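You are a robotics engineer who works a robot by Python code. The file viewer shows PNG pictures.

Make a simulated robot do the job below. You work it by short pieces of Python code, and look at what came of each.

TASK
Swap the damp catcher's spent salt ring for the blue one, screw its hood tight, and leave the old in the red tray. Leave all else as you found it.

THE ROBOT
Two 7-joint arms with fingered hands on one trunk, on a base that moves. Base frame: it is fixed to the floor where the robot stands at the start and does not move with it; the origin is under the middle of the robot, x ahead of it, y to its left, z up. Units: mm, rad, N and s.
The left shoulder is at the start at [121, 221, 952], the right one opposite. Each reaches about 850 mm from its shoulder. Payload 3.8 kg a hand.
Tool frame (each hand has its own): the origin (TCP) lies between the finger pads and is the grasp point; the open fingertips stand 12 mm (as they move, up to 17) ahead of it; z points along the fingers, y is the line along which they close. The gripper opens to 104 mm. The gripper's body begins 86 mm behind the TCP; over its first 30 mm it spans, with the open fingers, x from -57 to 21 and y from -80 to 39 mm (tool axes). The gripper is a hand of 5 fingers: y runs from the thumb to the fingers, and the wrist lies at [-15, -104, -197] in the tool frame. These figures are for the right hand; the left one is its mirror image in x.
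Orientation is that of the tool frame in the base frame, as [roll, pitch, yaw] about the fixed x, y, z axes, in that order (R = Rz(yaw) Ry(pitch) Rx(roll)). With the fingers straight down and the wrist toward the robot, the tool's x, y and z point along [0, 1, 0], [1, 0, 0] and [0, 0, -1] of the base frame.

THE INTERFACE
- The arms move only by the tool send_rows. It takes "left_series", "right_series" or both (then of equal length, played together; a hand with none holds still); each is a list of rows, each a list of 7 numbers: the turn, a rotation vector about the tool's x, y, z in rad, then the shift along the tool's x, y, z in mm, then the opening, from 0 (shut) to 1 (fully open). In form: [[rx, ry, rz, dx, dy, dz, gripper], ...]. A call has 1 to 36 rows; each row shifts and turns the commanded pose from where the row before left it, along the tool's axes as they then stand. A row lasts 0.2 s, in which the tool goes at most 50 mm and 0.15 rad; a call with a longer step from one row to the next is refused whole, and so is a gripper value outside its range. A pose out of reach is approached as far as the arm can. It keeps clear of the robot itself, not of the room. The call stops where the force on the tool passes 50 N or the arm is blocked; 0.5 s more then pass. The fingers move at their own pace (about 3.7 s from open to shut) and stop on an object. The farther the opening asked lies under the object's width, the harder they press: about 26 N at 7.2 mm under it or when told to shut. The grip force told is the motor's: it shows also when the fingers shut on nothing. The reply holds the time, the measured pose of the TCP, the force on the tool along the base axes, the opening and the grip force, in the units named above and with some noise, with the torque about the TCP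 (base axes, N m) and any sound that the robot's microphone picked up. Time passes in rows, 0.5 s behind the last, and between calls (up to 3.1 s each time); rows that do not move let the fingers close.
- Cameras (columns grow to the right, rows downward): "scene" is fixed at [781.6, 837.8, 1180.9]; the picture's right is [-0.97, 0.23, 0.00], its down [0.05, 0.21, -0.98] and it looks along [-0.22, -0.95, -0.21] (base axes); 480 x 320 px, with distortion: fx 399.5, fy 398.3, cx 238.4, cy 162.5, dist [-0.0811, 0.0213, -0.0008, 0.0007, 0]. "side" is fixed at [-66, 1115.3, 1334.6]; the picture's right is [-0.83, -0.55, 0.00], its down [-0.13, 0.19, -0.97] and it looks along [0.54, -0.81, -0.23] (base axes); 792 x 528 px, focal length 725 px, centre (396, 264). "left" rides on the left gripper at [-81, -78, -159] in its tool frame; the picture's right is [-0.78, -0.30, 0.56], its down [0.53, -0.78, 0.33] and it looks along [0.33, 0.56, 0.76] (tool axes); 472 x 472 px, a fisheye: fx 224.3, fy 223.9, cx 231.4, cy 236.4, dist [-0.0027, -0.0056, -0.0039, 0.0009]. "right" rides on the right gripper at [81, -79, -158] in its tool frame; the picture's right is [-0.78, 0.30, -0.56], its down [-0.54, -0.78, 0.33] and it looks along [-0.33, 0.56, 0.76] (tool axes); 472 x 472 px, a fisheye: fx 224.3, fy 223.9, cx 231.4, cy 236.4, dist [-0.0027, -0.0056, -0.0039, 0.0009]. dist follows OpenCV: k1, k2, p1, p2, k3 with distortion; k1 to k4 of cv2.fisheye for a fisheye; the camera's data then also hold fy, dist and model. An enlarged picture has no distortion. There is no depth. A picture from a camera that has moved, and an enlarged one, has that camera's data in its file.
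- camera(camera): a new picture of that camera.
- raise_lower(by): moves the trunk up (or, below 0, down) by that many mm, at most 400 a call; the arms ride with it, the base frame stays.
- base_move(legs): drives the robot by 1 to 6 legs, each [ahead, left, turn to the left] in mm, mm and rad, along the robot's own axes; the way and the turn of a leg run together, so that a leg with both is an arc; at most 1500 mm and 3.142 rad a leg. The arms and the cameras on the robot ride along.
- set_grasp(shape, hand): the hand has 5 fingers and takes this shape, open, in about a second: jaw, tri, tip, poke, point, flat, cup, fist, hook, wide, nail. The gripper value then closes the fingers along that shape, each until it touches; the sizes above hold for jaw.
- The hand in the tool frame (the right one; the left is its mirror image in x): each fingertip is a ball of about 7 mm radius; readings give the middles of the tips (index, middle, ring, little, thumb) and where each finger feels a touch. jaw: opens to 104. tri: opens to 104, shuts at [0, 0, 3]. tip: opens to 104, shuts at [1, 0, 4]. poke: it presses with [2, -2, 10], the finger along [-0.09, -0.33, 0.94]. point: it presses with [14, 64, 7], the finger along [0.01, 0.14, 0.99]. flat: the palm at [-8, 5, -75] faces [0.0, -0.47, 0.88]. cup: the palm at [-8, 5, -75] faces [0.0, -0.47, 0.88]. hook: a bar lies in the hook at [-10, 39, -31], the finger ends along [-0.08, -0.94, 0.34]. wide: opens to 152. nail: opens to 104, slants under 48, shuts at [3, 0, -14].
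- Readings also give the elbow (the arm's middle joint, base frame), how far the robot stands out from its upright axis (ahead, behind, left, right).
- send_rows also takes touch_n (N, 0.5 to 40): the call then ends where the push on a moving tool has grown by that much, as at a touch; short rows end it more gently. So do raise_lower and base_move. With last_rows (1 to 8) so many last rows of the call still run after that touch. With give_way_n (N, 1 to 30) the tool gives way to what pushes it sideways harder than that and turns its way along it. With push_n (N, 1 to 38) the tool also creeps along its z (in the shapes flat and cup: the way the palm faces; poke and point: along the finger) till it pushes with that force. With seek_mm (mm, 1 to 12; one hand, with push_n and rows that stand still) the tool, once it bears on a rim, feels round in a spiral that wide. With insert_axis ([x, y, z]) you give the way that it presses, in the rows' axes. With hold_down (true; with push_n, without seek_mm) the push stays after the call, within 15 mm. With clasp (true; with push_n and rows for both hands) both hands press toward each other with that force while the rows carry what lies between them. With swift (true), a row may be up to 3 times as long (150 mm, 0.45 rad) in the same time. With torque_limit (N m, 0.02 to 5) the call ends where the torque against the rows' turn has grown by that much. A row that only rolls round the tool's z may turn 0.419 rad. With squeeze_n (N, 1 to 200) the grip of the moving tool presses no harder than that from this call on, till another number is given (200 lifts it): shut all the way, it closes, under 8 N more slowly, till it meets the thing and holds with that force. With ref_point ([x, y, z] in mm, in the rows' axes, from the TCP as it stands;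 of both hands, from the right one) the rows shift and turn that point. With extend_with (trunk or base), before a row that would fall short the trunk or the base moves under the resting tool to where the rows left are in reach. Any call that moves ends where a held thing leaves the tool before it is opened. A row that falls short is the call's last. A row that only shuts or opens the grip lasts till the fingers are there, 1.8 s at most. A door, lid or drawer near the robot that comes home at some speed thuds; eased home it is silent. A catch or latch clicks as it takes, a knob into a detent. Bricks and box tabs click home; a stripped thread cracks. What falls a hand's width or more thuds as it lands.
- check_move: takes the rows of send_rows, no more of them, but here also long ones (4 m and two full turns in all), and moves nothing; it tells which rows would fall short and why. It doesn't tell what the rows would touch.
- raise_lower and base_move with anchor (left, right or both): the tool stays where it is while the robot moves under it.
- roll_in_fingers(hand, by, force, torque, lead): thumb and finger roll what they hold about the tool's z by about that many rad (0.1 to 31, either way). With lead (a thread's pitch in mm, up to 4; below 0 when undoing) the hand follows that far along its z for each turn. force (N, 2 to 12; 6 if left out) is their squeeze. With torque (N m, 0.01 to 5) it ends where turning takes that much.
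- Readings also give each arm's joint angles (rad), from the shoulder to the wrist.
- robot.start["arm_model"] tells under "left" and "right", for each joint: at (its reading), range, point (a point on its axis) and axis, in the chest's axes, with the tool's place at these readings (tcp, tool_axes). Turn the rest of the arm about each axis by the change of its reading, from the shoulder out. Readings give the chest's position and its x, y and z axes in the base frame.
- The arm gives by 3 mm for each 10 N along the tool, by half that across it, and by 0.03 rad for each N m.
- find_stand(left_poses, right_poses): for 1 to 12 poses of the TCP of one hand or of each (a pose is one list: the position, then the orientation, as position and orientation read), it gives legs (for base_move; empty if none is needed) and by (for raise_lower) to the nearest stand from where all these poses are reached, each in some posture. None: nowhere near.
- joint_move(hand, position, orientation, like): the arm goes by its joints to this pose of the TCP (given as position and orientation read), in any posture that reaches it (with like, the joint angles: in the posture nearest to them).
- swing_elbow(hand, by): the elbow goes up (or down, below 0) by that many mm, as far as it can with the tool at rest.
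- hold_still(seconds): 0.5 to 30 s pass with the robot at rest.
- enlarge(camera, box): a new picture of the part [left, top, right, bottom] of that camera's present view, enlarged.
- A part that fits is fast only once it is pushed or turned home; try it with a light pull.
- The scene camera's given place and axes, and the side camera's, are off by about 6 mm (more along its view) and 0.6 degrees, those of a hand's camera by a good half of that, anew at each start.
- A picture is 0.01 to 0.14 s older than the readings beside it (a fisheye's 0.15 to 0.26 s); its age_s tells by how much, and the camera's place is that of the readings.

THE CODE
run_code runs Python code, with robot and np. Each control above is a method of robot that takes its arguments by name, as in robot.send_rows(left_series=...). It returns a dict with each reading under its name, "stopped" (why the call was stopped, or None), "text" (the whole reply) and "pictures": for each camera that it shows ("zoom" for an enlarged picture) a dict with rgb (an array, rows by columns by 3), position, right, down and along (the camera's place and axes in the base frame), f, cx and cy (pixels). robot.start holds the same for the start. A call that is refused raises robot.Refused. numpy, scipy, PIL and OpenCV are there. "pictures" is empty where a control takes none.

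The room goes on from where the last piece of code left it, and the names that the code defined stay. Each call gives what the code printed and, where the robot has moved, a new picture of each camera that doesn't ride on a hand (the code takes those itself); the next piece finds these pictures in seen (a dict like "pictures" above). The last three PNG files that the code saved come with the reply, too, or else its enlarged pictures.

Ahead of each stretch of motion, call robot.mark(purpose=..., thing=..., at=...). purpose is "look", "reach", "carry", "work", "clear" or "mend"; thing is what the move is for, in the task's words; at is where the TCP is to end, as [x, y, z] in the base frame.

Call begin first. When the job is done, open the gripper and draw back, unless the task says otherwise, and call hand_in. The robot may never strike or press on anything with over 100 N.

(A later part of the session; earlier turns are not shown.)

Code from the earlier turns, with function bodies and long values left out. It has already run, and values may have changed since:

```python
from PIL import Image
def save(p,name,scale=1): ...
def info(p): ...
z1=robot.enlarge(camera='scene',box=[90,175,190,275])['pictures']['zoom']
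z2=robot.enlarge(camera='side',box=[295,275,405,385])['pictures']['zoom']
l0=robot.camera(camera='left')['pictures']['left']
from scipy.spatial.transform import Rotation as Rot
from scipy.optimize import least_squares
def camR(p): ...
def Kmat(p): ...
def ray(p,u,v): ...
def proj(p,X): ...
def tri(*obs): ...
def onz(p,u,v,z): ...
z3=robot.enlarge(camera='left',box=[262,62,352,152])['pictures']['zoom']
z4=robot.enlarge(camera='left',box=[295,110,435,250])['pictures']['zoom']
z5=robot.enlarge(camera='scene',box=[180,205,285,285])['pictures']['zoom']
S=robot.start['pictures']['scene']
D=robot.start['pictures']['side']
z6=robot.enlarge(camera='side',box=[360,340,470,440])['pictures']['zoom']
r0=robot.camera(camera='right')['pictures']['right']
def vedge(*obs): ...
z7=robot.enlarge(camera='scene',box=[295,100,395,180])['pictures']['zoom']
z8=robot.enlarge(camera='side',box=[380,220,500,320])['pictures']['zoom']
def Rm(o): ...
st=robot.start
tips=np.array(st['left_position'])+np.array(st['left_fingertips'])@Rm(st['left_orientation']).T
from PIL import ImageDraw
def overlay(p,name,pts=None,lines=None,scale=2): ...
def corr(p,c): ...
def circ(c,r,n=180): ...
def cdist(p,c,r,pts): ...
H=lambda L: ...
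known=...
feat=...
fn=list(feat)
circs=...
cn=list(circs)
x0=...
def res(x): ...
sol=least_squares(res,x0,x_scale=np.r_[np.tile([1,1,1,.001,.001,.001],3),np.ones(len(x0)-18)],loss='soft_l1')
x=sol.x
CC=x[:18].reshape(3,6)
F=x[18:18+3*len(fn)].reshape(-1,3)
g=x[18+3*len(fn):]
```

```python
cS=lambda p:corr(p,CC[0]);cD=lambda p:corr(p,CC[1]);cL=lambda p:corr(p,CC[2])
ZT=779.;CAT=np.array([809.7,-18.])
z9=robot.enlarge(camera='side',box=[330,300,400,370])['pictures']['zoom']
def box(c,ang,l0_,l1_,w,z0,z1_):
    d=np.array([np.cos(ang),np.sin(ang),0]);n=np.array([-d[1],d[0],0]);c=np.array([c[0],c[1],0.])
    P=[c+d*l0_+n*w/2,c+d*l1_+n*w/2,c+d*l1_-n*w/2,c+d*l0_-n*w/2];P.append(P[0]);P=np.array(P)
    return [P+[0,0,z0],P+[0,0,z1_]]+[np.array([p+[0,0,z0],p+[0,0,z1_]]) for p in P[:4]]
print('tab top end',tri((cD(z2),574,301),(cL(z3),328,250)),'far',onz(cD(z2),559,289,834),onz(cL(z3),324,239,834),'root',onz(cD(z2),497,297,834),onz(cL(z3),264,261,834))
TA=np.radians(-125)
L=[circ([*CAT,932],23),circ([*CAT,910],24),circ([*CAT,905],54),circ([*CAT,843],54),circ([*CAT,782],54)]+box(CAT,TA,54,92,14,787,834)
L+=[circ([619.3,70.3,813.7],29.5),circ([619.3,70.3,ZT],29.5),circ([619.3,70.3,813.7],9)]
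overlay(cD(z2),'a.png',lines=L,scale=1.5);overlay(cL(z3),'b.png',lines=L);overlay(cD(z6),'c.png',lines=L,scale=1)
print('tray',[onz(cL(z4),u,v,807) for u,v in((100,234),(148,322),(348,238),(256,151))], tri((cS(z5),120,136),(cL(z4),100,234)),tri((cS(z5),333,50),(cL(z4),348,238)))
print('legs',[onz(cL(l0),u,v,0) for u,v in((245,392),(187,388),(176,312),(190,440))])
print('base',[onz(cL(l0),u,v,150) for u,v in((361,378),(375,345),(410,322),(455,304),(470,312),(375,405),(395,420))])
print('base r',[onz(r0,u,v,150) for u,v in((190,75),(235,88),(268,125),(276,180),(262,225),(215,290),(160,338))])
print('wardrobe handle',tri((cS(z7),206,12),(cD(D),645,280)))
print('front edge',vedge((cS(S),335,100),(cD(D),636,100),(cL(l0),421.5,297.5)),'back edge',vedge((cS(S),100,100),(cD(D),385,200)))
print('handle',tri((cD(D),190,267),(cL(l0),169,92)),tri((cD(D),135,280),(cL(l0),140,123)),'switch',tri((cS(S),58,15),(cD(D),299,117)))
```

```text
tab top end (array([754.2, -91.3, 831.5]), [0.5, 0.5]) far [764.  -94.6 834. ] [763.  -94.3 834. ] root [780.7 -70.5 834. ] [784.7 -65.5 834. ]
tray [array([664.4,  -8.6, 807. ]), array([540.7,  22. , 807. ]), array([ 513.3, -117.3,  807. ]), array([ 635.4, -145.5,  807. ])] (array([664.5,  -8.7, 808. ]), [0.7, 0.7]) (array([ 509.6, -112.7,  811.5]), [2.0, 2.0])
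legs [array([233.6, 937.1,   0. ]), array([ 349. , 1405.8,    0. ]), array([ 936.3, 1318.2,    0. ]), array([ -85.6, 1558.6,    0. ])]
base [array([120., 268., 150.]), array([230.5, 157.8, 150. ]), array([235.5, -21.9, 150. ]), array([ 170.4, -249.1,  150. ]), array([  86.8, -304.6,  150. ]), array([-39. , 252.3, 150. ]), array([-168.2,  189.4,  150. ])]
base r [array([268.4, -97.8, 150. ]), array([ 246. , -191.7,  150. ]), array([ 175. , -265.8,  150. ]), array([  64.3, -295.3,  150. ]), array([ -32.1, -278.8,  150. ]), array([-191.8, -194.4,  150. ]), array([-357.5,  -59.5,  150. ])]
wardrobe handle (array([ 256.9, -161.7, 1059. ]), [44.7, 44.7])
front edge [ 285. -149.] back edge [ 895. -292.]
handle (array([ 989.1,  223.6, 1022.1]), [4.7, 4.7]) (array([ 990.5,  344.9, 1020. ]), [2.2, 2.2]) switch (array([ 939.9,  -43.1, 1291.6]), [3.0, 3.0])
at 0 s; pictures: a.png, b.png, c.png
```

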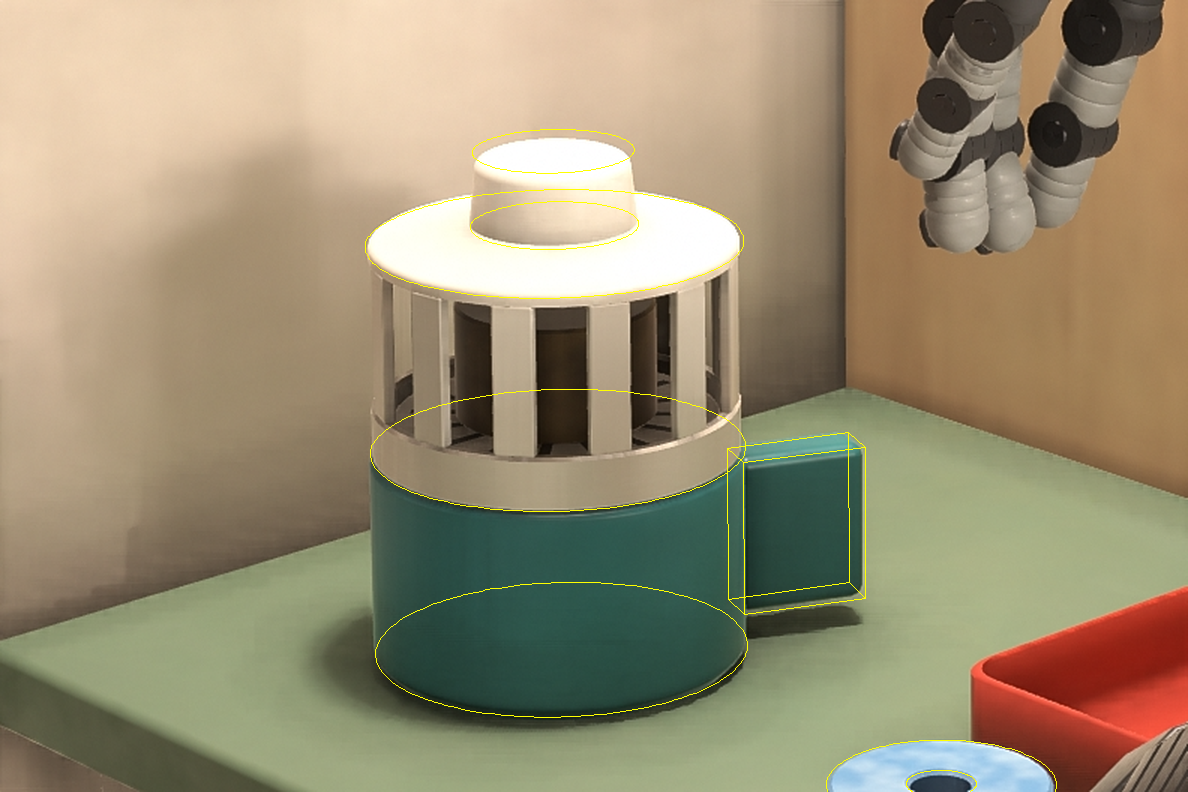

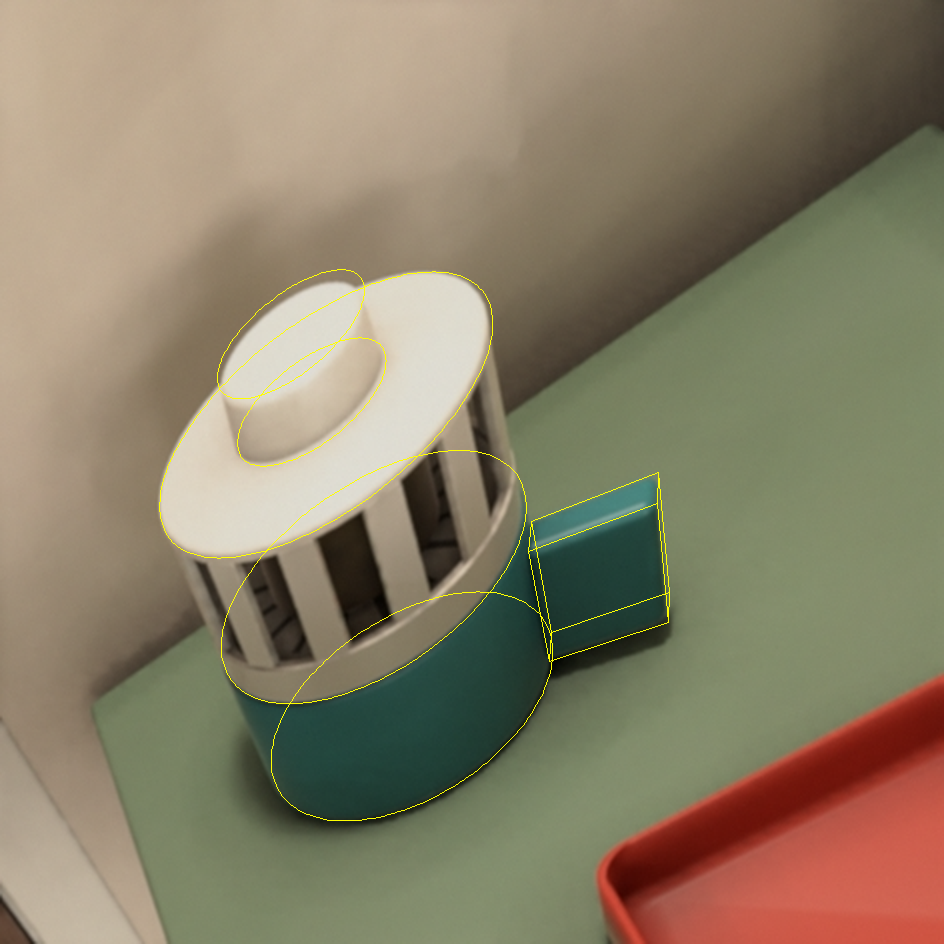

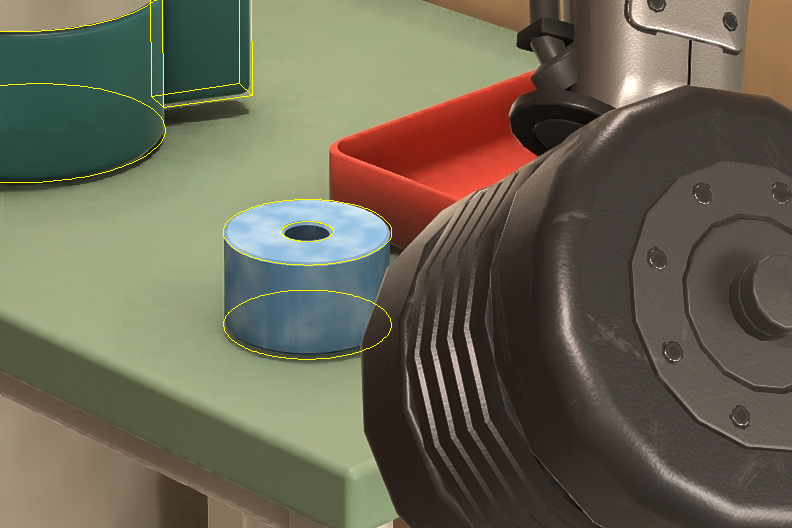

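```python
AM=robot.start['arm_model']
def fk(hand,q):
    m=AM[hand];R=np.eye(3);t=np.zeros(3);P=[];A=[]
    for i in range(7):
        a=np.array(m['axis'][i]);p=np.array(m['point'][i]);P.append(R@p+t);A.append(R@a)
        Ri=Rot.from_rotvec(a/np.linalg.norm(a)*(q[i]-m['at'][i])).as_matrix()
        t=R@(p-Ri@p)+t;R=R@Ri
    return R@np.array(m['tcp'])+t,R@np.array(m['tool_axes']).T,np.array(P),np.array(A)
def ik(hand,ch,pos,R,q0,it=60,bias=0.0):
    cp,cR=ch;pt=cR.T@(np.array(pos)-cp);Rt=cR.T@R;q=np.array(q0,float);rg=np.array(AM[hand]['range']);mid=rg.mean(1)
    for k in range(it):
        p,Rc,P,A=fk(hand,q);e=np.r_[(pt-p)/300,Rot.from_matrix(Rt@Rc.T).as_rotvec()]
        if np.linalg.norm(e)<1e-3 and k>2:break
        J=np.r_[np.cross(A,p-P).T/300,A.T]
        for _ in range(2):
            Ji=J.T@np.linalg.inv(J@J.T+1e-3*np.eye(6));dq=Ji@e+(np.eye(7)-Ji@J)@(mid-q)*(bias if k<3 else 0)
            hit=((q+dq<rg[:,0])|(q+dq>rg[:,1]))&((q<=rg[:,0]+1e-6)|(q>=rg[:,1]-1e-6))
            if not hit.any():break
            J=J.copy();J[:,hit]=0
        q=np.clip(q+dq*min(1,.3/max(1e-9,abs(dq).max())),rg[:,0],rg[:,1])
    return q,float(np.linalg.norm(e)),P@cR.T+cp
Rz=lambda a:Rot.from_euler('z',a,degrees=True).as_matrix()
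RD=np.array([[0,1,0],[1,0,0],[0,0,-1.]]).T
def Rdown(psi,ty=0,tx=0): return Rz(psi)@RD@Rot.from_euler('y',ty,degrees=True).as_matrix()@Rot.from_euler('x',tx,degrees=True).as_matrix()
U=np.array([.974,-.226,0]);V=np.array([.226,.974,0])
def chest(bx,by,h,z,pitch): return np.array([bx,by,z])+Rz(h)@np.array([217*np.sin(pitch),0,0]),Rz(h)@Rot.from_euler('y',pitch).as_matrix()
TAB=np.r_[CAT+80*np.array([np.cos(TA),np.sin(TA)]),815]
print('right wrist',TAB+Rdown(-35,20)@[-15,-104,-197],(TAB+Rdown(-35,20)@[-15,-104,-197])@V, 'panel v',np.array([285,-149,0])@V,np.array([895,-292,0])@V)
for stand in [(278,355,-35),(300,380,-38)]:
  for z,pitch in [(1100,0),(1200,0),(1200,.2),(1300,0)]:
    ch=chest(*stand,z,pitch);print(stand,z,pitch)
    q=[1.2,.4,-.5,1.2,1.0,-1,0.5]
    for psi in(-30,-60,-90,-120,-150,-170):
        q,e,P=ik('left',ch,[*CAT,921],Rdown(psi),q,bias=.1);print('  L',psi,q.round(2),round(e,3),'elb u',round(P[3]@U),'z',round(P[3][2]),'wr u',round(P[5]@U))
    q,e,P=ik('right',ch,TAB,Rdown(-35,20),[1.,.3,-.5,1.2,1.,-1,0.5],bias=.1);print('  R',q.round(2),round(e,3),'elb v',round(P[3]@V),P[3].round())
def pose(p,R): return list(map(float,p))+list(map(float,Rot.from_matrix(R).as_euler('xyz')))
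print(robot.find_stand(left_poses=[pose([*CAT,921],Rdown(a)) for a in(-50,-100,-150)],right_poses=[pose(TAB,Rdown(-35,20))])['text'])
```

```text
right wrist [631.891 -90.619 994.989] 54.54415738395617 panel v -80.716 -82.13799999999998
(278, 355, -35) 1100 0
  L -30 [ 1.21  0.09 -0.92  1.18  0.46 -1.53  0.85] 0.001 elb u 571 z 1014 wr u 697
  L -60 [ 1.15  0.14 -0.78  1.19  0.68 -1.37  0.26] 0.0 elb u 573 z 1000 wr u 732
  L -90 [ 1.2   0.1  -0.67  0.97  0.98 -1.37 -0.42] 0.0 elb u 574 z 1015 wr u 784
  L -120 [ 1.54 -0.15 -0.54  0.12  1.15 -1.45 -1.28] 0.012 elb u 560 z 1099 wr u 834
  L -150 [ 1.54 -0.16 -0.56  0.12  1.14 -1.72 -1.7 ] 0.193 elb u 565 z 1078 wr u 829
  L -170 [ 1.56 -0.17 -0.62  0.12  1.12 -1.89 -1.98] 0.295 elb u 564 z 1082 wr u 824
  R [ 0.81  0.36 -0.65  1.36  0.64 -1.14  0.65] 0.001 elb v 28 [313. -44. 924.]
(278, 355, -35) 1200 0
  L -30 [ 1.05  0.09 -0.96  1.14  0.35 -1.37  0.88] 0.0 elb u 554 z 1068 wr u 697
  L -60 [ 1.    0.15 -0.83  1.15  0.62 -1.19  0.25] 0.0 elb u 556 z 1059 wr u 732
  L -90 [ 1.06  0.1  -0.73  0.92  0.98 -1.19 -0.49] 0.0 elb u 561 z 1077 wr u 784
  L -120 [ 1.42 -0.18 -0.59  0.03  1.19 -1.3  -1.41] 0.037 elb u 558 z 1143 wr u 828
  L -150 [ 1.43 -0.19 -0.6   0.03  1.13 -1.59 -1.82] 0.21 elb u 557 z 1145 wr u 826
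  L -170 [ 1.25 -0.09 -0.56  0.46  1.03 -1.83 -1.93] 0.279 elb u 550 z 1172 wr u 821
  R [ 0.7   0.3  -0.66  1.18  0.59 -0.91  0.57] 0.0 elb v 50 [310. -20. 998.]
(278, 355, -35) 1200 0.2
  L -30 [ 1.16  0.16 -0.94  1.39  0.31 -1.5   0.93] 0.001 elb u 588 z 1038 wr u 697
  L -60 [ 1.11  0.23 -0.83  1.41  0.58 -1.3   0.34] 0.0 elb u 589 z 1030 wr u 732
  L -90 [ 1.16  0.22 -0.76  1.23  0.96 -1.25 -0.33] 0.0 elb u 597 z 1043 wr u 784
  L -120 [ 1.29  0.09 -0.69  0.85  1.21 -1.43 -1.03] 0.0 elb u 602 z 1078 wr u 838
  L -150 [ 1.51 -0.1  -0.64  0.33  1.21 -1.66 -1.67] 0.073 elb u 584 z 1178 wr u 861
  L -170 [ 1.52 -0.12 -0.66  0.33  1.14 -1.83 -1.94] 0.176 elb u 581 z 1180 wr u 854
  R [ 0.77  0.38 -0.63  1.43  0.54 -1.    0.66] 0.001 elb v 25 [306. -46. 972.]
(278, 355, -35) 1300 0
  L -30 [ 0.93  0.03 -0.98  0.96  0.24 -1.15  0.91] 0.0 elb u 531 z 1138 wr u 697
  L -60 [ 0.9   0.1  -0.87  0.97  0.57 -0.96  0.21] 0.0 elb u 536 z 1132 wr u 732
  L -90 [ 0.99  0.03 -0.76  0.68  1.01 -0.98 -0.67] 0.001 elb u 544 z 1158 wr u 784
  L -120 [ 1.13 -0.08 -0.66  0.33  1.17 -1.22 -1.37] 0.113 elb u 542 z 1235 wr u 806
  L -150 [ 1.24 -0.16 -0.61  0.13  1.1  -1.47 -1.86] 0.27 elb u 546 z 1191 wr u 805
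  L -170 [ 1.25 -0.17 -0.68  0.13  1.06 -1.64 -2.13] 0.362 elb u 547 z 1197 wr u 801
  R [ 0.69  0.17 -0.67  0.81  0.63 -0.63  0.4 ] 0.001 elb v 83 [ 332.    8. 1091.]
(300, 380, -38) 1100 0
  L -30 [ 1.21  0.08 -0.93  1.18  0.44 -1.56  0.9 ] 0.0 elb u 590 z 1014 wr u 697
  L -60 [ 1.14  0.14 -0.79  1.22  0.65 -1.39  0.32] 0.0 elb u 593 z 998 wr u 732
  L -90 [ 1.18  0.11 -0.68  1.02  0.95 -1.37 -0.34] 0.0 elb u 595 z 1010 wr u 784
  L -120 [ 1.4  -0.07 -0.57  0.43  1.14 -1.48 -1.1 ] 0.0 elb u 584 z 1077 wr u 837
  L -150 [ 1.4  -0.07 -0.56  0.43  1.16 -1.75 -1.53] 0.156 elb u 570 z 1116 wr u 840
  L -170 [ 1.41 -0.08 -0.6   0.43  1.15 -1.92 -1.8 ] 0.258 elb u 567 z 1118 wr u 835
  R [ 0.82  0.35 -0.64  1.33  0.69 -1.13  0.57] 0.001 elb v 51 [317. -21. 926.]
(300, 380, -38) 1200 0
  L -30 [ 1.05  0.08 -0.96  1.14  0.33 -1.4   0.94] 0.0 elb u 573 z 1068 wr u 697
  L -60 [ 0.99  0.15 -0.84  1.18  0.58 -1.21  0.32] 0.0 elb u 576 z 1056 wr u 732
  L -90 [ 1.04  0.13 -0.74  0.98  0.95 -1.18 -0.41] 0.0 elb u 581 z 1071 wr u 784
  L -120 [ 1.35 -0.13 -0.6   0.19  1.18 -1.3  -1.3 ] 0.002 elb u 572 z 1162 wr u 837
  L -150 [ 1.4  -0.17 -0.55  0.1   1.1  -1.57 -1.75] 0.185 elb u 576 z 1135 wr u 832
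  L -170 [ 1.41 -0.18 -0.61  0.1   1.06 -1.74 -2.02] 0.288 elb u 575 z 1140 wr u 827
  R [ 0.72  0.29 -0.66  1.15  0.65 -0.91  0.48] 0.0 elb v 74 [ 316.    3. 1001.]
(300, 380, -38) 1200 0.2
  L -30 [ 1.16  0.15 -0.94  1.39  0.29 -1.53  0.98] 0.0 elb u 608 z 1038 wr u 697
  L -60 [ 1.1   0.23 -0.83  1.43  0.54 -1.32  0.41] 0.0 elb u 610 z 1028 wr u 732
  L -90 [ 1.14  0.23 -0.77  1.28  0.92 -1.25 -0.26] 0.0 elb u 617 z 1040 wr u 784
  L -120 [ 1.26  0.12 -0.7   0.93  1.19 -1.41 -0.95] 0.0 elb u 622 z 1070 wr u 838
  L -150 [ 1.47 -0.08 -0.64  0.42  1.22 -1.64 -1.6 ] 0.042 elb u 604 z 1167 wr u 869
  L -170 [ 1.48 -0.09 -0.66  0.42  1.17 -1.82 -1.87] 0.143 elb u 600 z 1169 wr u 861
  R [ 0.79  0.37 -0.63  1.41  0.59 -0.99  0.58] 0.001 elb v 48 [310. -23. 974.]
(300, 380, -38) 1300 0
  L -30 [ 0.92  0.03 -0.98  0.96  0.22 -1.18  0.97] 0.0 elb u 549 z 1137 wr u 697
  L -60 [ 0.88  0.11 -0.87  1.01  0.51 -0.98  0.29] 0.0 elb u 555 z 1129 wr u 732
  L -90 [ 0.96  0.06 -0.77  0.76  0.97 -0.98 -0.56] 0.0 elb u 563 z 1150 wr u 784
  L -120 [ 1.11 -0.06 -0.69  0.39  1.2  -1.19 -1.3 ] 0.081 elb u 559 z 1227 wr u 815
  L -150 [ 1.13 -0.06 -0.72  0.39  1.19 -1.49 -1.71] 0.246 elb u 559 z 1232 wr u 815
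  L -170 [ 1.15 -0.07 -0.76  0.39  1.14 -1.67 -1.97] 0.342 elb u 556 z 1237 wr u 812
  R [ 0.72  0.16 -0.66  0.76  0.72 -0.63  0.28] 0.001 elb v 106 [ 342.   30. 1096.]
legs: [[300.0, 300.0, 0.0], [0.0, 0.0, -1.047]]
by: 0.0
at 0 s; pictures: scene, side
```

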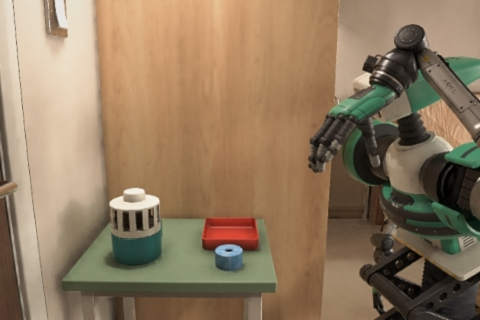

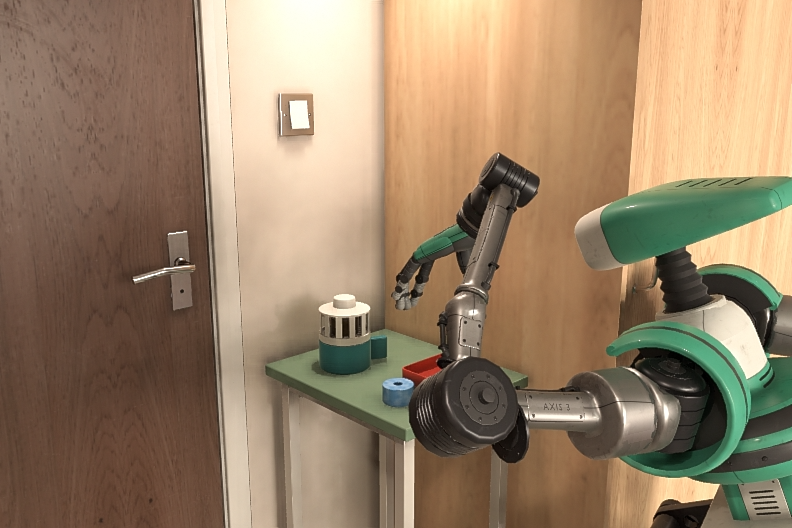

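```python
def onplane(p,u,v,n,c):
    o,d=ray(p,u,v);n=np.array(n,float);return (o+d*(c-o@n)/(d@n)).round(0)
za=robot.enlarge(camera='scene',box=[320,50,480,320])['pictures']['zoom'];save(za,'a.png',2.5)
zb=robot.enlarge(camera='side',box=[560,160,792,380])['pictures']['zoom'];save(zb,'b.png',1.3)
print('leg foot',onz(cL(l0),351,281,0),onz(cL(z4),235,453,0))
print('handle',[onplane(cD(D),u,v,U,c) for u,v,c in((636,290,311),(655,285,280),(655,260,280))])
print('head front',onplane(cD(D),577,220,[0,1,0],0),onplane(cS(S),353,82,[0,1,0],0),tri((cD(D),577,220),(cS(S),353,82)))
print('r shoulder front',onplane(cS(S),343,145,[0,1,0],-221),onplane(cS(S),343,145,[0,1,0],-160))
print('scissor',onplane(cS(S),360,272,[0,1,0],100),onplane(cS(S),371,240,[0,1,0],-100),onplane(cS(S),393,230,[0,1,0],-100))
```

```text
leg foot [566.5 127.2   0. ] [ 499.8 -145.4    0. ]
handle [array([ 273., -199.,  984.]), array([ 241., -201.,  997.]), array([ 243., -194., 1045.])]
head front [ 322.    0. 1138.] [ 316.    0. 1161.] (array([ 319.7,   11.4, 1150.8]), [11.0, 11.0])
r shoulder front [ 213. -221.  973.] [ 246. -160.  985.]
scissor [322. 100. 740.] [ 170. -100.  717.] [ 101. -100.  741.]
at 0 s; pictures: a.png, b.png
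```

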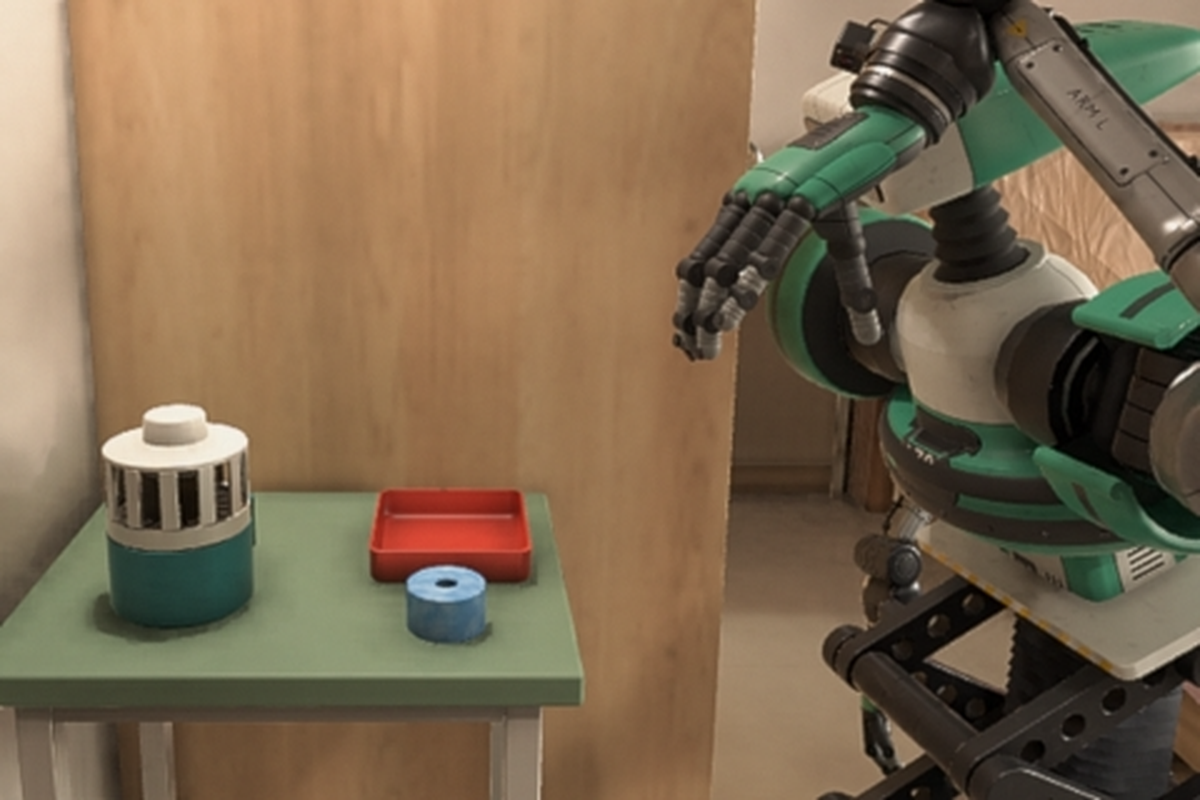

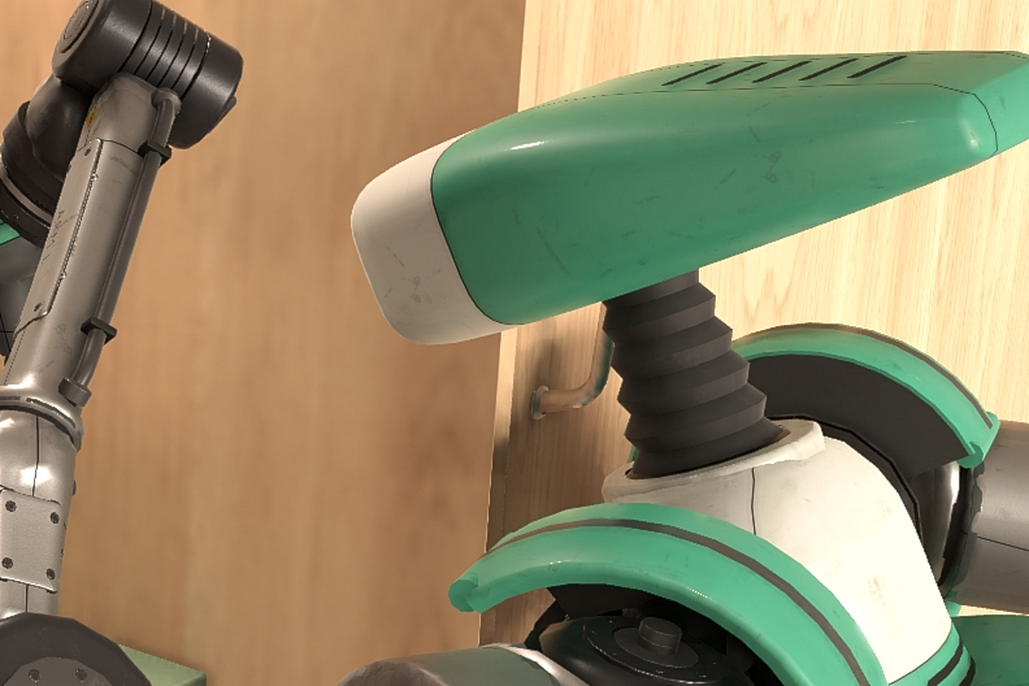

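```python
def show(r,keys=('stopped','left_position','left_orientation','left_ft_force','left_ft_torque','left_width','left_finger_force','left_elbow','left_joint angles','right_position','right_orientation','right_ft_force','right_ft_torque','right_width','right_finger_force','right_elbow','right_joint angles')):
    for k in keys:
        if k in r: print(k,r[k])
th=np.radians(-53);Vm=np.array([[np.sin(th),-(1-np.cos(th))],[1-np.cos(th),np.sin(th)]])/th
v=np.linalg.solve(Vm,[368,370.5]);print(v)
robot.mark(purpose='reach',thing='damp catcher',at=[808,149,1026])
r=robot.base_move(legs=[[float(v[0]),float(v[1]),float(th)]]);print(r['text'])
if not r['stopped']:
    r=robot.raise_lower(by=190,anchor='left');print(r['text'])
l1=robot.camera(camera='left')['pictures']['left'];save(l1,'l1.png',2)
```

```text
[170.017 513.901]
clock: 3.2
left_position: [804.4, 151.8, 1025.3]
left_orientation: [-3.141, 0.001, 0.644]
left_ft_force: [-0.2, -0.1, 0.7]
left_ft_torque: [0.0, -0.02, 0.01]
left_width: 103.9
left_finger_force: 0.1
left_shape: jaw
left_fingertips: [[-5.7, 58.4, 3.4], [10.9, 59.1, 3.8], [28.2, 59.9, -0.6], [43.1, 56.6, -19.4], [-0.2, -59.2, 1.9]]
left_joint angles: [2.152, 1.063, -0.771, 2.157, 1.592, -2.011, 1.009]
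left_elbow: [905.3, 434.4, 1000.8]
right_position: [202.9, 274.7, 422.3]
right_orientation: [-2.318, -0.116, 0.091]
right_ft_force: [-0.1, -0.5, 0.9]
right_ft_torque: [0.02, -0.04, -0.01]
right_width: 103.5
right_finger_force: 0.0
right_shape: jaw
right_fingertips: [[5.4, 58.0, 2.4], [-11.4, 58.4, 4.3], [-28.0, 58.6, 0.2], [-43.5, 57.1, -19.0], [-0.3, -59.3, 2.3]]
right_joint angles: [-1.098, 0.304, 0.014, 2.185, 0.36, -0.747, 0.567]
right_elbow: [26.6, 314.4, 898.4]
trunk travel left (down, up): [-62.0, 394.0]
robot x, y, heading: [365.7, 373.9, -0.924]
stands out: [517.0, 342.0, 543.0, 371.0]
chest position: [417.6, 305.8, 967.2]
chest axes: [[0.5526, -0.7353, -0.3925], [0.7996, 0.6005, 0.0009], [0.2351, -0.3143, 0.9197]]
clock: 6.8
left_position: [804.6, 152.3, 1024.3]
left_orientation: [-3.14, 0.0, 0.644]
left_ft_force: [-1.4, 0.0, 0.2]
left_ft_torque: [0.01, 0.02, -0.01]
left_width: 103.9
left_finger_force: 0.2
left_shape: jaw
left_fingertips: [[-5.7, 58.4, 3.4], [10.9, 59.1, 3.8], [28.2, 59.9, -0.6], [43.1, 56.6, -19.4], [-0.2, -59.2, 1.9]]
left_joint angles: [1.487, 1.293, -1.208, 2.337, 1.101, -1.4, 1.044]
left_elbow: [850.6, 553.2, 1165.1]
right_position: [201.0, 275.2, 611.7]
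right_orientation: [-2.321, -0.114, 0.096]
right_ft_force: [0.3, -0.4, -0.2]
right_ft_torque: [-0.04, -0.03, 0.02]
right_width: 103.5
right_finger_force: 0.1
right_shape: jaw
right_fingertips: [[5.4, 58.0, 2.4], [-11.4, 58.4, 4.3], [-28.0, 58.6, 0.2], [-43.5, 57.1, -19.0], [-0.3, -59.3, 2.3]]
right_joint angles: [-1.098, 0.293, -0.005, 2.103, 0.375, -0.953, 0.585]
right_elbow: [-0.6, 357.4, 1050.0]
trunk travel left (down, up): [-252.0, 204.0]
robot x, y, heading: [365.5, 373.8, -0.924]
stands out: [517.0, 342.0, 563.0, 366.0]
chest position: [368.5, 373.1, 1179.7]
chest axes: [[0.5974, -0.7944, -0.1097], [0.7992, 0.6011, 0.0], [0.0659, -0.0876, 0.994]]
at 7 s; pictures: scene, side, l1.png
```

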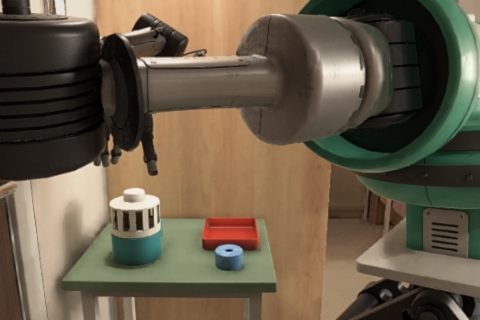

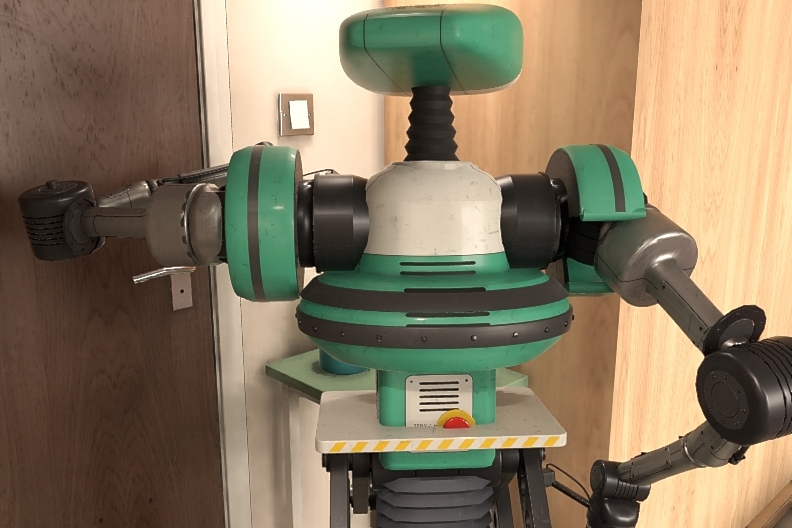

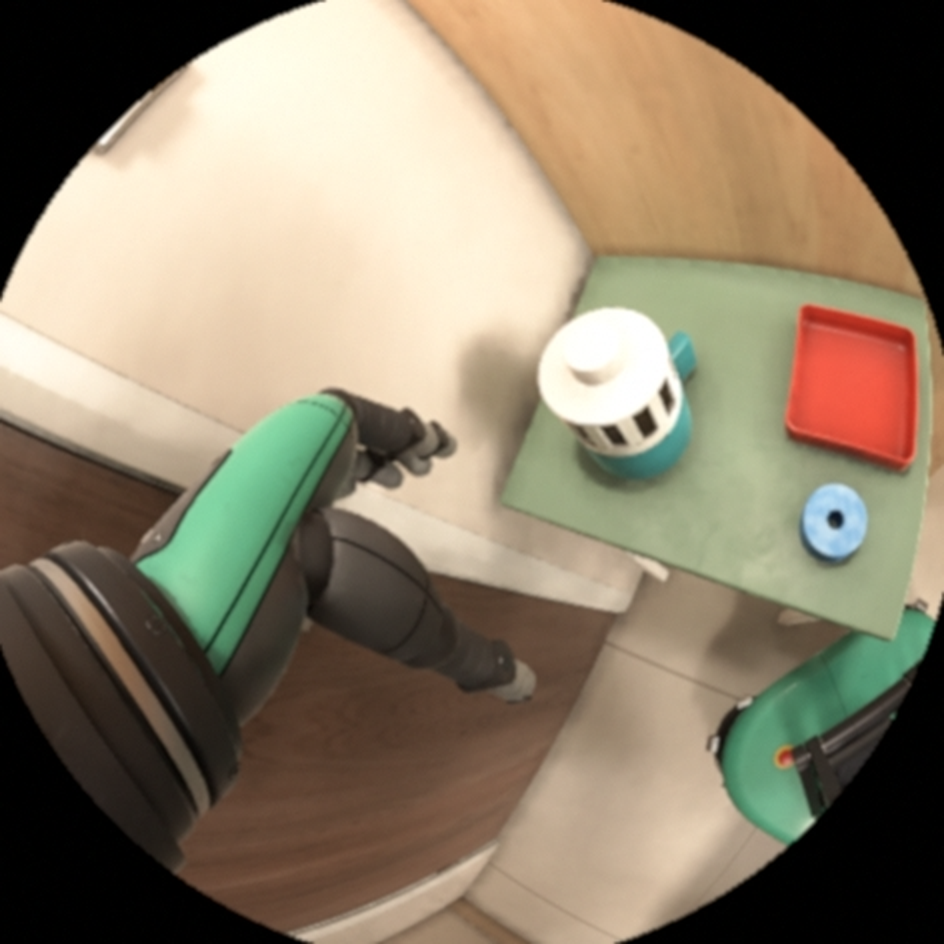

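```python
R0=camR(l0);HC={'left':np.r_[R0.T@CC[2,:3],R0.T@CC[2,3:]],'right':np.zeros(6)}
def hc(p,hand,c=None):
    c=HC[hand] if c is None else c;R=camR(p);return corr(p,np.r_[R@c[:3],R@c[3:]])
cL=lambda p:hc(p,'left');cR=lambda p:hc(p,'right')
ZT=780.;BLUE=np.array([619.3,70.3])
TRAY=np.array([[668,-6,808],[539,25,808],[509,-118,808],[637,-149,808],[668,-6,808.]])
def model(hood=True):
    L=[circ([*CAT,843],54),circ([*CAT,782],54)]+box(CAT,TA,54,91,13,788,833)
    if hood:L+=[circ([*CAT,929],22),circ([*CAT,910],23),circ([*CAT,905],53.7)]
    return L+[circ([*BLUE,813.7],29),circ([*BLUE,ZT],29),circ([*BLUE,813.7],9),TRAY]
y1=robot.enlarge(camera='left',box=[258,145,358,245])['pictures']['zoom'];overlay(cL(y1),'a.png',lines=model())
y2=robot.enlarge(camera='left',box=[380,225,460,305])['pictures']['zoom'];overlay(cL(y2),'b.png',lines=model())
ST=r
def cur(hand,r=None):
    r=r or ST;return np.array(r[hand+'_position'],float),Rm(r[hand+'_orientation'])
def chs(r=None):
    r=r or ST;return np.array(r['chest position']),np.array(r['chest axes']).T
for h in('left','right'):
    p,R,P,A=fk(h,ST[h+'_joint angles']);cp,cRm=chs();print(cRm@p+cp,cur(h)[0],(P@cRm.T+cp)[[1,3,5]])
print(cur('right')[1])
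```

```text
[ 804.416  151.272 1023.963] [ 804.6  152.3 1024.3] [[ 568.933  474.448 1175.544]
 [ 851.468  553.348 1165.364]
 [ 753.736  243.88  1221.284]]
[201.977 275.378 610.285] [201.  275.2 611.7] [[ 215.527  208.642 1175.544]
 [  -2.509  358.483 1048.574]
 [ 170.224  198.866  818.114]]
[[ 0.989  0.148  0.007]
 [ 0.095 -0.671  0.736]
 [ 0.114 -0.727 -0.677]]
at 7 s; pictures: a.png, b.png
```

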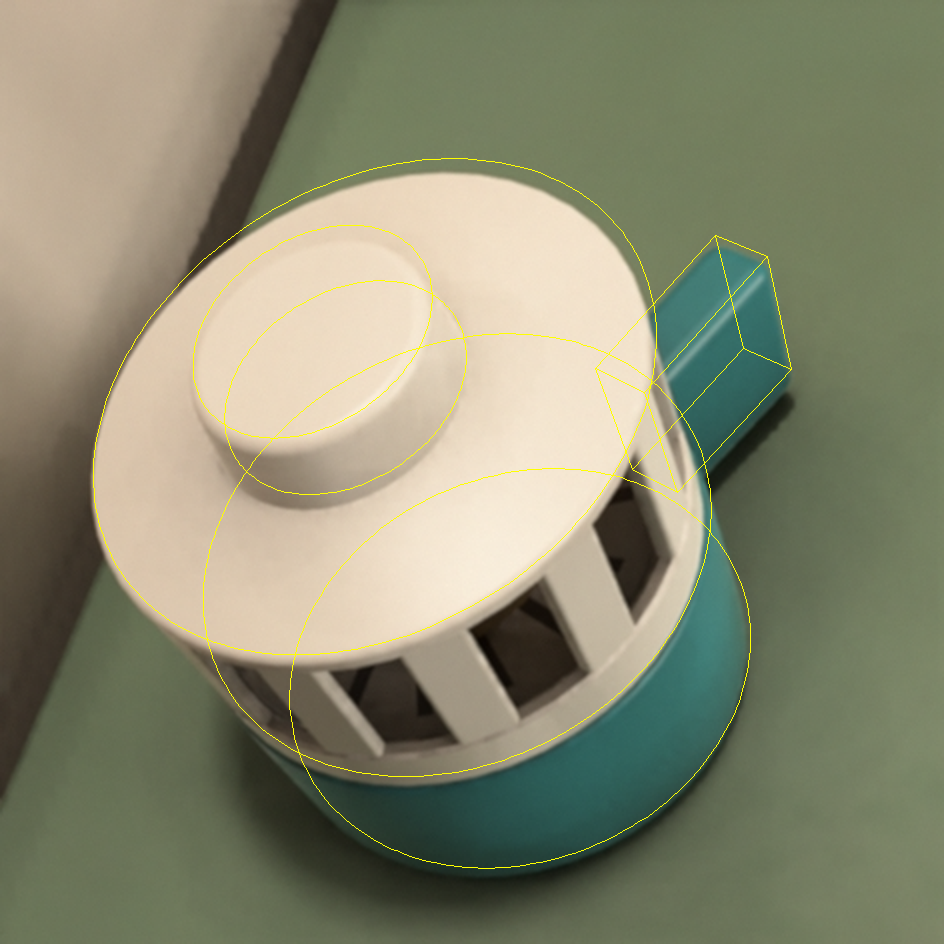

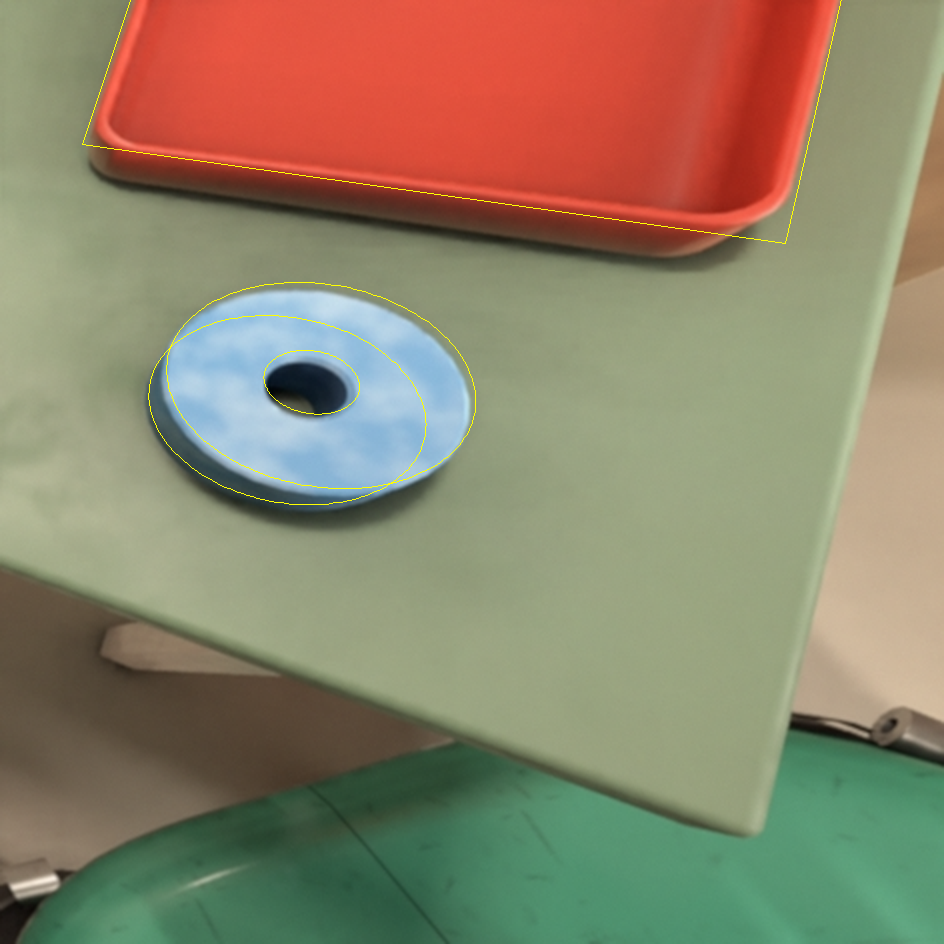

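```python
from scipy.interpolate import CubicSpline, PchipInterpolator
from scipy.spatial.transform import Slerp, RotationSpline
def spheres(hand,p,R,w,elbow=None):
    y=w/2+7;S_=[]
    for x_ in(6,-11,-28): S_+=[(x_,y,3,8),(x_,y+4,-15,9),(x_*1.1,22+.65*w/2*1.1,-42,10),(x_*1.15+3,28,-78,12)]
    S_+=[(-43,y,-15,8),(-45,20+w*.15,-48,10),(-46,15,-80,12),(0,-y,2,8),(0,-y-4,-18,9),(4,-25-w*.22,-50,13),(5,-40,-80,19)]
    for x_ in(2,-18,-38): S_+=[(x_,5,-95,20),(x_*.7-5,-25,-108,22)]
    S_+=[(-15,-55,-132,40),(-15,-75,-158,43),(-15,-104,-197,42),(86,-86,-168,24),(50,-80,-160,18)]
    S_=np.array(S_,float)
    if hand=='left':S_[:,0]*=-1
    C=S_[:,:3]@R.T+p;rad=S_[:,3]
    if elbow is not None:
        wr=C[-3];t=np.linspace(.15,1,7);C=np.r_[C,wr+(elbow-wr)*t[:,None]];rad=np.r_[rad,[28,28,30,35,42,50,62]]
    return C,rad
def clear_room(C,rad):
    u=C@U;v=C@V
    dt=np.linalg.norm(np.c_[np.maximum(0,np.maximum(493-u,u-920)),np.maximum(0,np.maximum(-68-v,v-280)),np.maximum(0,C[:,2]-815)],axis=1)-rad
    dw=np.linalg.norm(np.c_[np.maximum(0,275-u),np.maximum(0,v+81)],axis=1)-rad
    return dict(wall=round((np.where(v>400,880,np.where(v>280,915,936))-u-rad).min()),ward=round(dw.min()),table=round(dt.min()))
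def clear2(a,b): return round((np.linalg.norm(a[0][:,None]-b[0][None],axis=2)-a[1][:,None]-b[1][None]).min())
CAT=np.array([809.3,-15.5])
TAB=np.r_[CAT+74*np.array([np.cos(TA),np.sin(TA)]),813]
for ty in(20,28,35):
    Rr=Rdown(-35,ty);qr,e,P=ik('right',chs(),TAB,Rr,[1.,.3,-.5,1.2,1.,-1,0.5],bias=.1);sr=spheres('right',TAB,Rr,13,P[3]);print(ty,qr,e,P[3],clear_room(*sr))
    q=ST['left_joint angles']
    for psi in(-10,-30,-45,-60,-90,-120,-150,-165,-180):
        q,e,P=ik('left',chs(),[*CAT,923],Rdown(psi),q,bias=.05);sl=spheres('left',np.array([*CAT,923]),Rdown(psi),62,P[3])
        print('  L',psi,q.round(2),round(e,3),P[3].round(),clear_room(*sl),'hands',clear2(sl,sr))
```

```text
20 [ 0.84   0.144 -0.751  1.222  0.654 -0.992  0.416] 1.9893502304615115e-06 [324.823  27.001 972.591] {'wall': 140, 'ward': 95, 'table': -8}
  L -10 [ 1.37  0.47 -1.33  1.57  0.65 -1.78  1.7 ] 0.0 [ 812.  329. 1098.] {'wall': 90, 'ward': 134, 'table': 97} hands 11
  L -30 [ 1.26  0.57 -1.22  1.69  0.6  -1.61  1.37] 0.0 [ 823.  362. 1080.] {'wall': 83, 'ward': 168, 'table': 97} hands 20
  L -45 [ 1.17  0.63 -1.1   1.74  0.62 -1.47  1.08] 0.0 [ 825.  384. 1065.] {'wall': 80, 'ward': 197, 'table': 97} hands 27
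  L -60 [ 1.1   0.67 -1.01  1.75  0.7  -1.34  0.78] 0.001 [ 826.  400. 1055.] {'wall': 79, 'ward': 202, 'table': 97} hands 36
  L -90 [ 1.09  0.71 -0.94  1.65  1.07 -1.16  0.11] 0.0 [ 830.  412. 1058.] {'wall': 84, 'ward': 194, 'table': 97} hands 45
  L -120 [ 1.13  0.62 -0.88  1.41  1.43 -1.26 -0.61] 0.0 [ 824.  387. 1060.] {'wall': 58, 'ward': 188, 'table': 97} hands 41
  L -150 [ 1.22  0.44 -0.85  1.05  1.56 -1.57 -1.23] 0.0 [ 804.  333. 1072.] {'wall': 16, 'ward': 183, 'table': 97} hands 33
  L -165 [ 1.28  0.3  -0.79  0.83  1.5  -1.75 -1.53] 0.001 [ 785.  298. 1084.] {'wall': 3, 'ward': 185, 'table': 97} hands 31
  L -180 [ 1.39  0.15 -0.76  0.53  1.38 -1.9  -1.86] 0.001 [ 759.  261. 1111.] {'wall': -2, 'ward': 188, 'table': 97} hands 32
28 [ 0.811  0.15  -0.687  1.189  0.799 -0.941  0.334] 0.0008391748152257635 [319.054  29.155 967.707] {'wall': 142, 'ward': 79, 'table': -9}
  L -10 [ 1.37  0.47 -1.33  1.57  0.65 -1.78  1.7 ] 0.0 [ 812.  329. 1098.] {'wall': 90, 'ward': 134, 'table': 97} hands 27
  L -30 [ 1.26  0.57 -1.22  1.69  0.6  -1.61  1.37] 0.0 [ 823.  362. 1080.] {'wall': 83, 'ward': 168, 'table': 97} hands 40
  L -45 [ 1.17  0.63 -1.1   1.74  0.62 -1.47  1.08] 0.0 [ 825.  384. 1065.] {'wall': 80, 'ward': 197, 'table': 97} hands 43
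  L -60 [ 1.1   0.67 -1.01  1.75  0.7  -1.34  0.78] 0.001 [ 826.  400. 1055.] {'wall': 79, 'ward': 202, 'table': 97} hands 52
  L -90 [ 1.09  0.71 -0.94  1.65  1.07 -1.16  0.11] 0.0 [ 830.  412. 1058.] {'wall': 84, 'ward': 194, 'table': 97} hands 56
  L -120 [ 1.13  0.62 -0.88  1.41  1.43 -1.26 -0.61] 0.0 [ 824.  387. 1060.] {'wall': 58, 'ward': 188, 'table': 97} hands 54
  L -150 [ 1.22  0.44 -0.85  1.05  1.56 -1.57 -1.23] 0.0 [ 804.  333. 1072.] {'wall': 16, 'ward': 183, 'table': 97} hands 46
  L -165 [ 1.28  0.3  -0.79  0.83  1.5  -1.75 -1.53] 0.001 [ 785.  298. 1084.] {'wall': 3, 'ward': 185, 'table': 97} hands 44
  L -180 [ 1.39  0.15 -0.76  0.53  1.38 -1.9  -1.86] 0.001 [ 759.  261. 1111.] {'wall': -2, 'ward': 188, 'table': 97} hands 45
35 [ 0.79   0.146 -0.629  1.145  0.935 -0.909  0.246] 0.0008391934171680225 [316.593  32.05  964.047] {'wall': 144, 'ward': 61, 'table': -9}
  L -10 [ 1.37  0.47 -1.33  1.57  0.65 -1.78  1.7 ] 0.0 [ 812.  329. 1098.] {'wall': 90, 'ward': 134, 'table': 97} hands 46
  L -30 [ 1.26  0.57 -1.22  1.69  0.6  -1.61  1.37] 0.0 [ 823.  362. 1080.] {'wall': 83, 'ward': 168, 'table': 97} hands 44
  L -45 [ 1.17  0.63 -1.1   1.74  0.62 -1.47  1.08] 0.0 [ 825.  384. 1065.] {'wall': 80, 'ward': 197, 'table': 97} hands 49
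  L -60 [ 1.1   0.67 -1.01  1.75  0.7  -1.34  0.78] 0.001 [ 826.  400. 1055.] {'wall': 79, 'ward': 202, 'table': 97} hands 64
  L -90 [ 1.09  0.71 -0.94  1.65  1.07 -1.16  0.11] 0.0 [ 830.  412. 1058.] {'wall': 84, 'ward': 194, 'table': 97} hands 65
  L -120 [ 1.13  0.62 -0.88  1.41  1.43 -1.26 -0.61] 0.0 [ 824.  387. 1060.] {'wall': 58, 'ward': 188, 'table': 97} hands 64
  L -150 [ 1.22  0.44 -0.85  1.05  1.56 -1.57 -1.23] 0.0 [ 804.  333. 1072.] {'wall': 16, 'ward': 183, 'table': 97} hands 57
  L -165 [ 1.28  0.3  -0.79  0.83  1.5  -1.75 -1.53] 0.001 [ 785.  298. 1084.] {'wall': 3, 'ward': 185, 'table': 97} hands 56
  L -180 [ 1.39  0.15 -0.76  0.53  1.38 -1.9  -1.86] 0.001 [ 759.  261. 1111.] {'wall': -2, 'ward': 188, 'table': 97} hands 56
at 7 s; pictures: none, as the robot has not moved
```

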